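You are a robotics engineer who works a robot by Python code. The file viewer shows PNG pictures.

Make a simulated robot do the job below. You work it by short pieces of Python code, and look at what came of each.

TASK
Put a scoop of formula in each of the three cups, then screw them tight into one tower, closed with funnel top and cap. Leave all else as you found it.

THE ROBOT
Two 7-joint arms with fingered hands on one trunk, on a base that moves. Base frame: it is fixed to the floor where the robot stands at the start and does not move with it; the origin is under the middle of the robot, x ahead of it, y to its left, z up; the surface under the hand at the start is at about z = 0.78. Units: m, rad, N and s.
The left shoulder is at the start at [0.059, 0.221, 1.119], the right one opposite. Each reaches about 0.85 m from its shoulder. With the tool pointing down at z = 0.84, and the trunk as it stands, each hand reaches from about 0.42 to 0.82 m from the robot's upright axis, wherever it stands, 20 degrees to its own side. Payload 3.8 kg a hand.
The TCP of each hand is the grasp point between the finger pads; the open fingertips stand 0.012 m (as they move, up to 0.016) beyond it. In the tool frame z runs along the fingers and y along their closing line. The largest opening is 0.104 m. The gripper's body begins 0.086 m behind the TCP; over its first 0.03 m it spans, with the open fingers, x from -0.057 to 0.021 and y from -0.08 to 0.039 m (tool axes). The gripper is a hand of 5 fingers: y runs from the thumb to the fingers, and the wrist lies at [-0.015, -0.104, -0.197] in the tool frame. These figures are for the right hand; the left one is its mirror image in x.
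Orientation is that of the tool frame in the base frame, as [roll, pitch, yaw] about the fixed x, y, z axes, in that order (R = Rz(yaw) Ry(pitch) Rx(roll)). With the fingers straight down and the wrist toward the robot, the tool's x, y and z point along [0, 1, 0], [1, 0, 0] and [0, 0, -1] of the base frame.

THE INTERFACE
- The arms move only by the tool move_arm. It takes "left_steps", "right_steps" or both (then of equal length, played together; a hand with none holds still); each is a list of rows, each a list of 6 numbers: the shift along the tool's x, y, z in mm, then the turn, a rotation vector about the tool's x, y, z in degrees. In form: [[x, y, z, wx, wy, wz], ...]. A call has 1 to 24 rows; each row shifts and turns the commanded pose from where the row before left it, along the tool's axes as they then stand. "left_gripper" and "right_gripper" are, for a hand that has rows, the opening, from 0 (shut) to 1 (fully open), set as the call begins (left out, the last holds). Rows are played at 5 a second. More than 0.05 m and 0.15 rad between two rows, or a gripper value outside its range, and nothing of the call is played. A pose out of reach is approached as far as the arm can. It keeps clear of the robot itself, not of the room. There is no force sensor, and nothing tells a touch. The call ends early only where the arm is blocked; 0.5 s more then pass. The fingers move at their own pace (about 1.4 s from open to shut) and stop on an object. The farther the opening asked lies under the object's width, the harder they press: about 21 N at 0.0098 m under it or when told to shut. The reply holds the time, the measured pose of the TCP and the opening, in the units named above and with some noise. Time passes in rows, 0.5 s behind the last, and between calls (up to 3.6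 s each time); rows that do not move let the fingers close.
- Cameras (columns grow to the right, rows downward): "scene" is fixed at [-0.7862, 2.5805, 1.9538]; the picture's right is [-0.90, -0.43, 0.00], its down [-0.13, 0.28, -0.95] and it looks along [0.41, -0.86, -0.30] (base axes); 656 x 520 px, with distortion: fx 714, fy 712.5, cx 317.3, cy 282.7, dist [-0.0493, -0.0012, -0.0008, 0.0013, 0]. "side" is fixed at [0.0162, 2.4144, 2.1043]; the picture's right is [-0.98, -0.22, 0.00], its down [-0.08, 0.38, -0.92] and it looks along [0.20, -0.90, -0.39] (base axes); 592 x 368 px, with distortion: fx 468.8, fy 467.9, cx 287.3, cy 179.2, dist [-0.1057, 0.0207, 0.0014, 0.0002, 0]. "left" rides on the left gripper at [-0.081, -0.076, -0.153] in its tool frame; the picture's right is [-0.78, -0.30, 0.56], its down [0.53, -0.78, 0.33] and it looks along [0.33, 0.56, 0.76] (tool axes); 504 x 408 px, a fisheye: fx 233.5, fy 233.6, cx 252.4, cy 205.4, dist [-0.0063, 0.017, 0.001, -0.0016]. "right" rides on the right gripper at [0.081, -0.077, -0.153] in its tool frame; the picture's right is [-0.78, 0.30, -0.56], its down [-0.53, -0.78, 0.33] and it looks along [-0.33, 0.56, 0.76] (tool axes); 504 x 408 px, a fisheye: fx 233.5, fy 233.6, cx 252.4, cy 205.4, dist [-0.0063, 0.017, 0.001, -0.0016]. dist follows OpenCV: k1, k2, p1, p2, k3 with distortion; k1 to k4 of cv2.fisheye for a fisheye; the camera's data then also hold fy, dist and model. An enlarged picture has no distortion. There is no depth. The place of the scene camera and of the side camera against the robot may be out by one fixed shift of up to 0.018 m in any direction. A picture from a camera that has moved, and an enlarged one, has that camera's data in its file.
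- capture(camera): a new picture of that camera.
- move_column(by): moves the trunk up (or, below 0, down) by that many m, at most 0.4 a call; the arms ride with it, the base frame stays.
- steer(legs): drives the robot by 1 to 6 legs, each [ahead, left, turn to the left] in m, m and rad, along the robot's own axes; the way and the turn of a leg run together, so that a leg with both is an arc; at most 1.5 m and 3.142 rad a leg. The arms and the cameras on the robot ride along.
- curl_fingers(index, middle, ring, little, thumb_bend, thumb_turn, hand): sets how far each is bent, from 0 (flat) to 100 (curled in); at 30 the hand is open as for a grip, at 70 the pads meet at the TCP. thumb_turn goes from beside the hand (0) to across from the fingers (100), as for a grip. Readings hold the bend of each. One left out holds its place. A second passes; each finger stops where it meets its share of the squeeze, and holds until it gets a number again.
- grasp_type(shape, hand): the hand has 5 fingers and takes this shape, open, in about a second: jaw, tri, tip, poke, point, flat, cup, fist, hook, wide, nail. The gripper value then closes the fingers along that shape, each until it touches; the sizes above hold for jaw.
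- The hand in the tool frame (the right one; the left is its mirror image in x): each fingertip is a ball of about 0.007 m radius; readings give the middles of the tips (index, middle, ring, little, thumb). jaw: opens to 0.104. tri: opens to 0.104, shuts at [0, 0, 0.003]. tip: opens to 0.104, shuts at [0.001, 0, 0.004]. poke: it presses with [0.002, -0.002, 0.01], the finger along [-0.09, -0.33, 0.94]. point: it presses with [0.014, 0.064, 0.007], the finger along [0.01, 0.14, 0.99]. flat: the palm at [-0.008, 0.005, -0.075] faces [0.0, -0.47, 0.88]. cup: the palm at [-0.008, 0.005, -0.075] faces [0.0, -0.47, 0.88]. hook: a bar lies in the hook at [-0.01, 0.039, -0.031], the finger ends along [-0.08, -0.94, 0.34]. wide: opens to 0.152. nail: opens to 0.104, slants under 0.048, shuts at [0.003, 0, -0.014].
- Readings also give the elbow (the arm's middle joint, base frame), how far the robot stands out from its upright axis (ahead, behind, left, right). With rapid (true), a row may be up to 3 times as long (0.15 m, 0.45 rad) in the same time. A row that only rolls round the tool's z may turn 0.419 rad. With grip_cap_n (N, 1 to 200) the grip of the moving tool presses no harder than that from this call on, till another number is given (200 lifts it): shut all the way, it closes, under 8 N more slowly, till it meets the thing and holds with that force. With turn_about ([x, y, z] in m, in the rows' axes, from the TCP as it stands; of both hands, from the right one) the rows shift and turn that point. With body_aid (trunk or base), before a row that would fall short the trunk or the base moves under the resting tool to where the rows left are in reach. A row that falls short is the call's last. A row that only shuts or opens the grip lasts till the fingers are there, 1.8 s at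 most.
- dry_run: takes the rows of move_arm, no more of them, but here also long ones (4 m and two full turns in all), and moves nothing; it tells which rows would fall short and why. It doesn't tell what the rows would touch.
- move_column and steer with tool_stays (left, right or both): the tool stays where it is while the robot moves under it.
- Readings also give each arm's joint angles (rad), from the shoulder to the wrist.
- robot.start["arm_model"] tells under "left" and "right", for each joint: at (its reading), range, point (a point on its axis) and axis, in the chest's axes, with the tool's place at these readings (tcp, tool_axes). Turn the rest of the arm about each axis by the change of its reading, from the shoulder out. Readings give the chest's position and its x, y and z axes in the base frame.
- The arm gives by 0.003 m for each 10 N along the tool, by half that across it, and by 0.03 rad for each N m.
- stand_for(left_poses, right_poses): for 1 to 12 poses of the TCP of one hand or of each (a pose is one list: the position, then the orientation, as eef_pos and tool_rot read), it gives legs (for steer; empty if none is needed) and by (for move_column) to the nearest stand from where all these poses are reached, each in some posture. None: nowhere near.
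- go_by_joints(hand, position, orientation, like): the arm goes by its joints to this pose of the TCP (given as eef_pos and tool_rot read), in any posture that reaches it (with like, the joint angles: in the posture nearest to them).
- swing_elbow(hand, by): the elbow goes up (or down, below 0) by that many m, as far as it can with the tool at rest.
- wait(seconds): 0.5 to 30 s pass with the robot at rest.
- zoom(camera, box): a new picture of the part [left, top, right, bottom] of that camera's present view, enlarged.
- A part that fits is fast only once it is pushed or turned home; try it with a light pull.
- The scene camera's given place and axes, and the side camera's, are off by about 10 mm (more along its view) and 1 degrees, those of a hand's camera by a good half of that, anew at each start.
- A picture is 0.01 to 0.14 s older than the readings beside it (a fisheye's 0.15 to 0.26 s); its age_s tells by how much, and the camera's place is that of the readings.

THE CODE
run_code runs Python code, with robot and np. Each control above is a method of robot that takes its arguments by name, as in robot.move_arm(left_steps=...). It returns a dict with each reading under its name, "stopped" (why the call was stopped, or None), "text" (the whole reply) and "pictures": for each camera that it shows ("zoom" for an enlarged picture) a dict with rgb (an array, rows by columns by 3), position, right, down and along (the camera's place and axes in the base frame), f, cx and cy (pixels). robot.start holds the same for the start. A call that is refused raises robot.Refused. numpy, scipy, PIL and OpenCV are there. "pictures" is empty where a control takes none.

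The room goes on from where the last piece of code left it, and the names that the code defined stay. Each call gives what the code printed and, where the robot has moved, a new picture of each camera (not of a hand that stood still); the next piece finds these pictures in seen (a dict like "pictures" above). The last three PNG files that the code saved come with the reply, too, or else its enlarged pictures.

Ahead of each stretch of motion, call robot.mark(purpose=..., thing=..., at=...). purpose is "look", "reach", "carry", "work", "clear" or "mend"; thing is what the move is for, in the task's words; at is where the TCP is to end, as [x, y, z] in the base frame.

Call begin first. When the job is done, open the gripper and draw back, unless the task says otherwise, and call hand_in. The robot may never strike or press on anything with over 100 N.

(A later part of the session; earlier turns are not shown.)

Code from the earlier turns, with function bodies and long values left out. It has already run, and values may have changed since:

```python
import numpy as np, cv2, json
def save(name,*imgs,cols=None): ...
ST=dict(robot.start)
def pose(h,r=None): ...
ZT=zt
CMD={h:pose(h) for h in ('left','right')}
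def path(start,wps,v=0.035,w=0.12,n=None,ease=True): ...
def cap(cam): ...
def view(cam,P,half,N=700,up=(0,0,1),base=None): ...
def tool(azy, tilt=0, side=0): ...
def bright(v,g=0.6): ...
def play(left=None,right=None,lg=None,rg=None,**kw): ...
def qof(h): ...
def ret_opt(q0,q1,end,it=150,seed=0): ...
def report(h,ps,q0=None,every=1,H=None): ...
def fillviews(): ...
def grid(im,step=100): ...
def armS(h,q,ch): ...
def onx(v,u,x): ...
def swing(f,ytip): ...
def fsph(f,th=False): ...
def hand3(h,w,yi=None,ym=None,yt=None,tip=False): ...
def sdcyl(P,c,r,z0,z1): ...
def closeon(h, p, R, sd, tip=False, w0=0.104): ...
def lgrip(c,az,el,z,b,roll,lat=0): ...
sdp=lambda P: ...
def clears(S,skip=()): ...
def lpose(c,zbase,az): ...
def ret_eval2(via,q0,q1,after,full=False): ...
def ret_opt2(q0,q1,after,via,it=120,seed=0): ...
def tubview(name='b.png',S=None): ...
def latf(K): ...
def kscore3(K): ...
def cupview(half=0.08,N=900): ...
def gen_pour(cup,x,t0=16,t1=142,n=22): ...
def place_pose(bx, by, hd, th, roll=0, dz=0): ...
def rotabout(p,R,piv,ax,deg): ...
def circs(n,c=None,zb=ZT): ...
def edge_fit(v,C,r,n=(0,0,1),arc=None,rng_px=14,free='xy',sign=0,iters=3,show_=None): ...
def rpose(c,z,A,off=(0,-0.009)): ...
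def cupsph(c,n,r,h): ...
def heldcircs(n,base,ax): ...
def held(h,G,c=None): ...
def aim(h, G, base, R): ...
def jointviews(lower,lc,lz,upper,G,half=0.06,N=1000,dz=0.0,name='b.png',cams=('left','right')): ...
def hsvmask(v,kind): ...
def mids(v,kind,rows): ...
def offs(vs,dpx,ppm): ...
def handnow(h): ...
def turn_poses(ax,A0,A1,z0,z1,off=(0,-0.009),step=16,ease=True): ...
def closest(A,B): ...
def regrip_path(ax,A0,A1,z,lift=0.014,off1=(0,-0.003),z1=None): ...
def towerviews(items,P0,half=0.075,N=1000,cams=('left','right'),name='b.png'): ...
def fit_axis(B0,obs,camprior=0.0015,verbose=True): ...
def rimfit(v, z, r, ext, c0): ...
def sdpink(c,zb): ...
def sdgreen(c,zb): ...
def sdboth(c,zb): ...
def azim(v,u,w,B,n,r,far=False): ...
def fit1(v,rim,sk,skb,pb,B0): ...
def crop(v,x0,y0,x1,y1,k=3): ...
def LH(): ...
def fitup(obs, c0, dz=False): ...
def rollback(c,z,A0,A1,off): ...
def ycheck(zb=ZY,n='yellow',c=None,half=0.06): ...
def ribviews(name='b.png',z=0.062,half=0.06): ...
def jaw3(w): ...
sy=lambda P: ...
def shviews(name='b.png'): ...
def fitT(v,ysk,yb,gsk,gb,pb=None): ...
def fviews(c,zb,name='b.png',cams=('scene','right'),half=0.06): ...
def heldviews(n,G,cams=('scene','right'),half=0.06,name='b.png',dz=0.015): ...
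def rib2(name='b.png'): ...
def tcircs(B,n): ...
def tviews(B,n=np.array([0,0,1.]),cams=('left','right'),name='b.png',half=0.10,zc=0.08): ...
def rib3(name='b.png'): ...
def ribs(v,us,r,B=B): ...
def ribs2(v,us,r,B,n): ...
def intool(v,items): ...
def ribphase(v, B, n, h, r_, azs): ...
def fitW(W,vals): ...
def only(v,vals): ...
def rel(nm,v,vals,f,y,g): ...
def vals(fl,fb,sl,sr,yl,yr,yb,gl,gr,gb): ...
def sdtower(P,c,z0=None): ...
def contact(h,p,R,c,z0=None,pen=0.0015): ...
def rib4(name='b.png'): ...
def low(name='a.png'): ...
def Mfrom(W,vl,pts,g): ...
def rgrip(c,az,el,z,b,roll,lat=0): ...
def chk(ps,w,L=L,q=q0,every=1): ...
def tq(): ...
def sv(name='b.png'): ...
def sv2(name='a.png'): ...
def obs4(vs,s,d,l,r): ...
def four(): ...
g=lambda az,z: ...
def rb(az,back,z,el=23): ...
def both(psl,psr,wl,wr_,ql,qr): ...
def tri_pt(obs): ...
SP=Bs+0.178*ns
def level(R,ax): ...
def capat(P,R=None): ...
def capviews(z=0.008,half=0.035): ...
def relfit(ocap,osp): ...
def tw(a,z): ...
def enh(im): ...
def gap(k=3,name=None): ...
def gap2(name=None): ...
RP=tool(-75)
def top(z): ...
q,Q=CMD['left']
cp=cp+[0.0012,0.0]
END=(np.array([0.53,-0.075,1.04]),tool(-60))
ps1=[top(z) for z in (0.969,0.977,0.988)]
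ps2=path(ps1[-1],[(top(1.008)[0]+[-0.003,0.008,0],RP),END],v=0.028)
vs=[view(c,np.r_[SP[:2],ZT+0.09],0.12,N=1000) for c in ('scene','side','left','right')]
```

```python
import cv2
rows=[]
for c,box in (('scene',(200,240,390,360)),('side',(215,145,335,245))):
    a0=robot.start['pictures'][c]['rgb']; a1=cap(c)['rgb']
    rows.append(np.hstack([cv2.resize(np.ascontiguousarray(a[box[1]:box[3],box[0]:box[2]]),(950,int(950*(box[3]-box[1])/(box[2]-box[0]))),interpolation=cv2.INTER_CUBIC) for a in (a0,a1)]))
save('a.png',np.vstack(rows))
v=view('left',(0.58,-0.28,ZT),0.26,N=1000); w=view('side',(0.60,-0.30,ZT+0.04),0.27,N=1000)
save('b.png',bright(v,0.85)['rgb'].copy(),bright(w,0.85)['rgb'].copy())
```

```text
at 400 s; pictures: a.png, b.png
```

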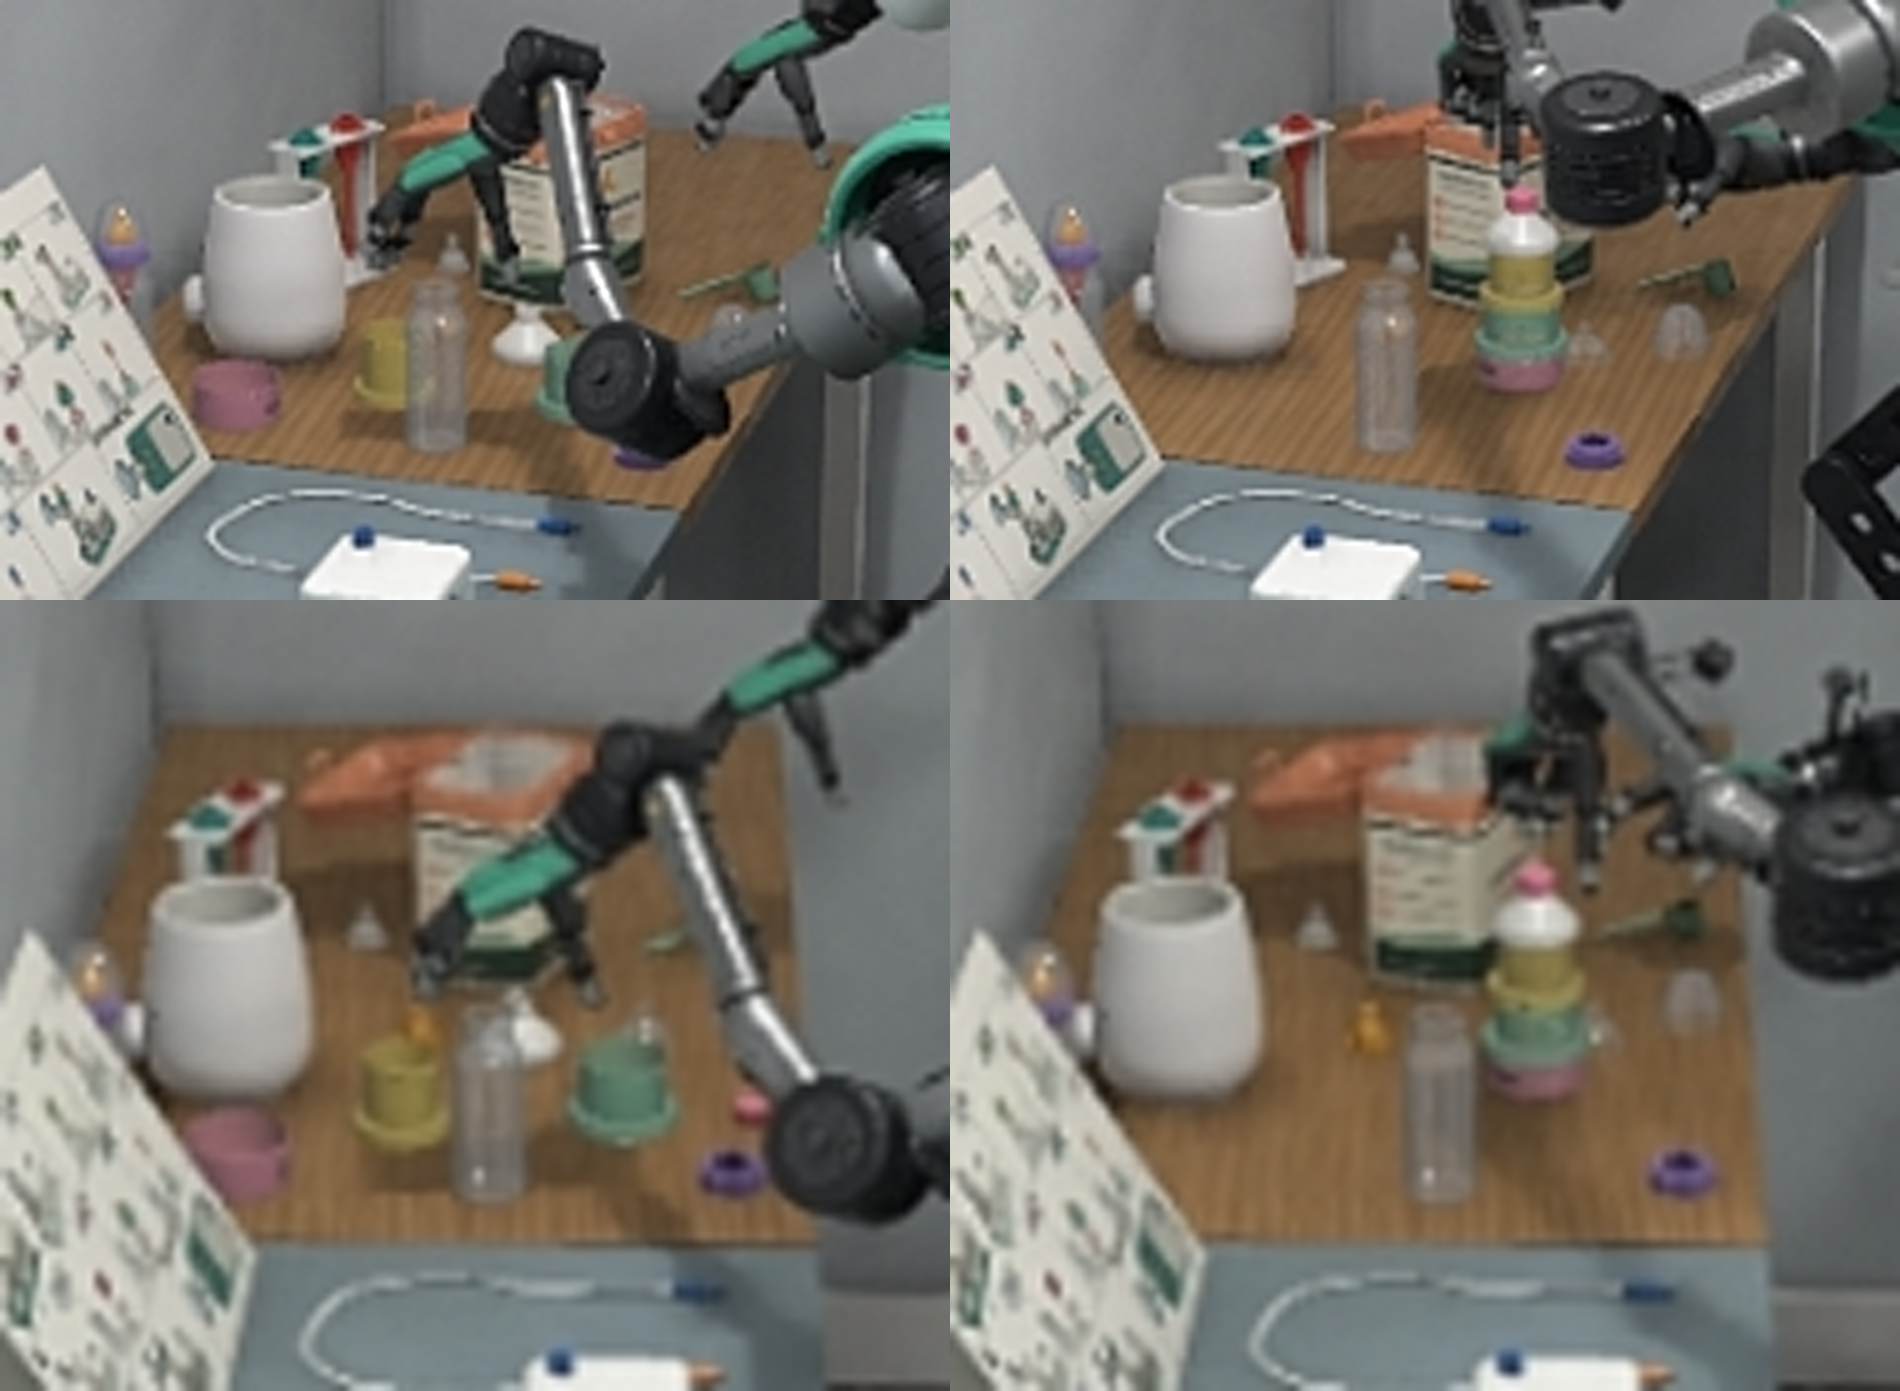

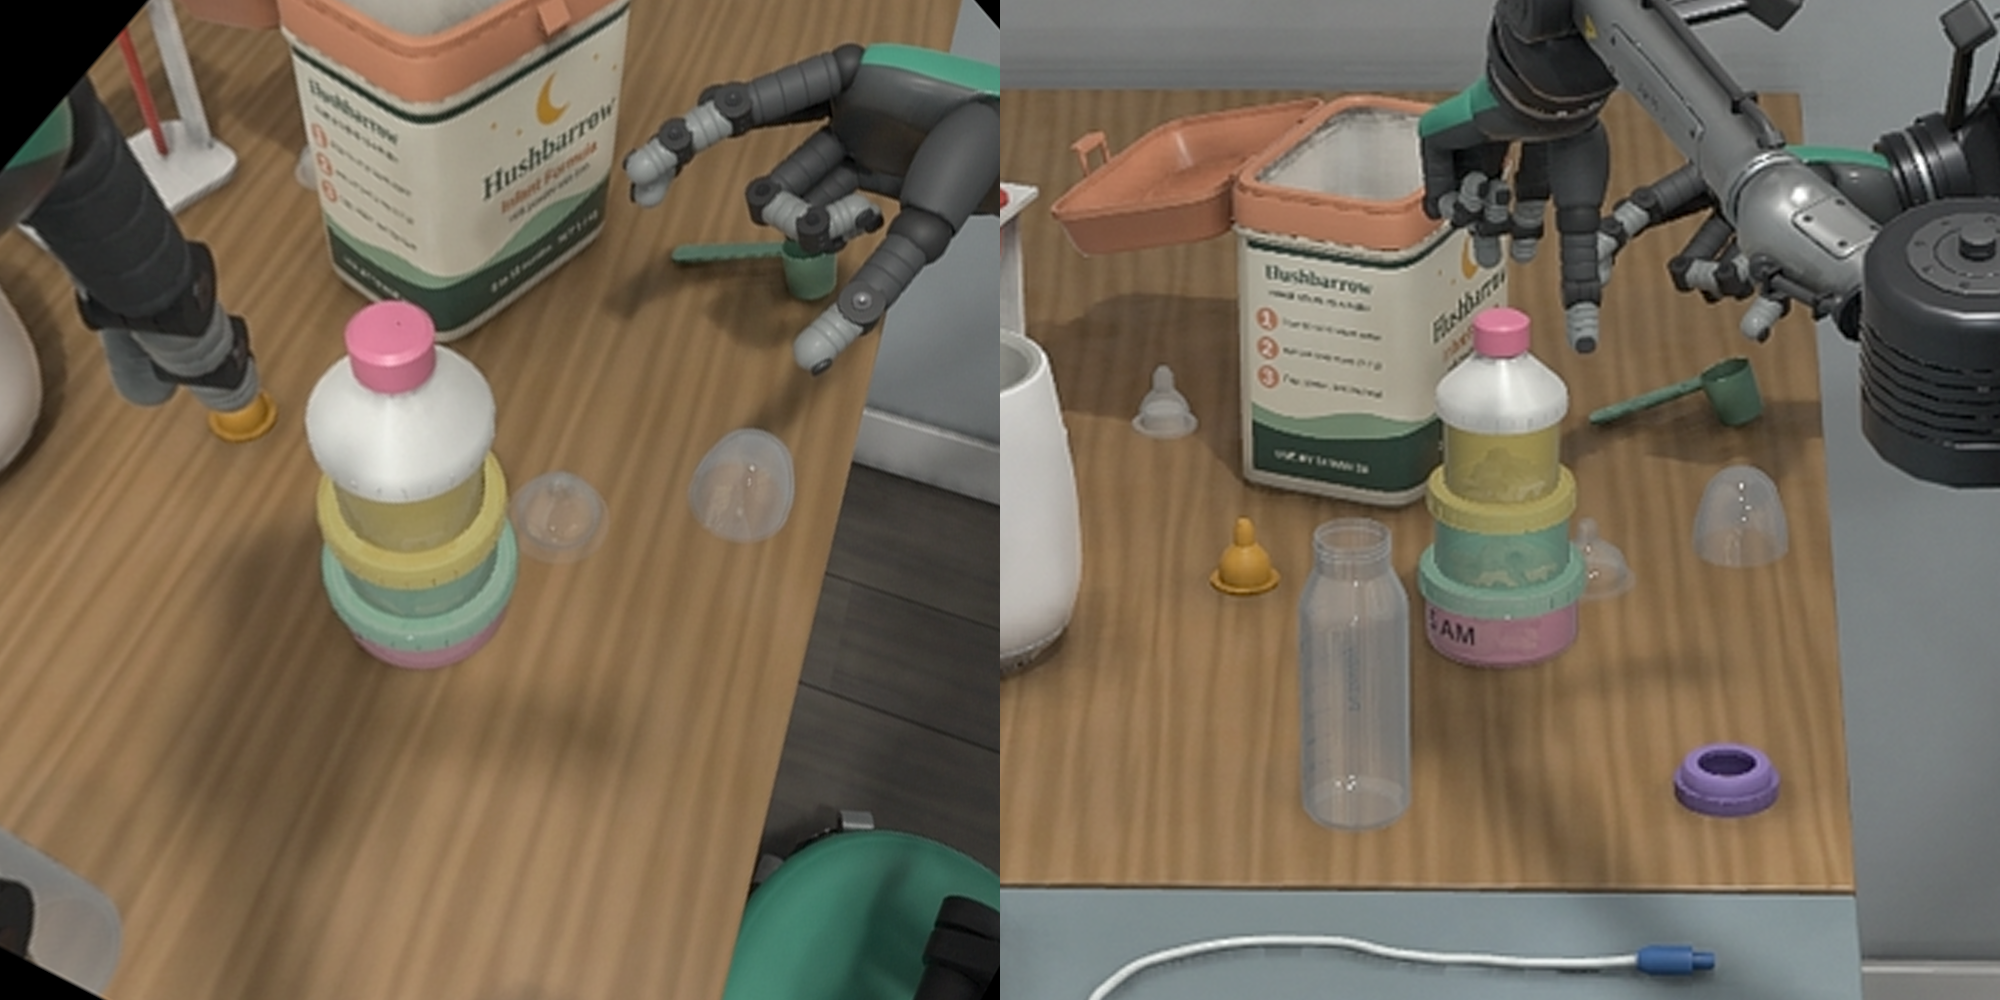

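Request:
hand_in()

```text
Handed in.
```

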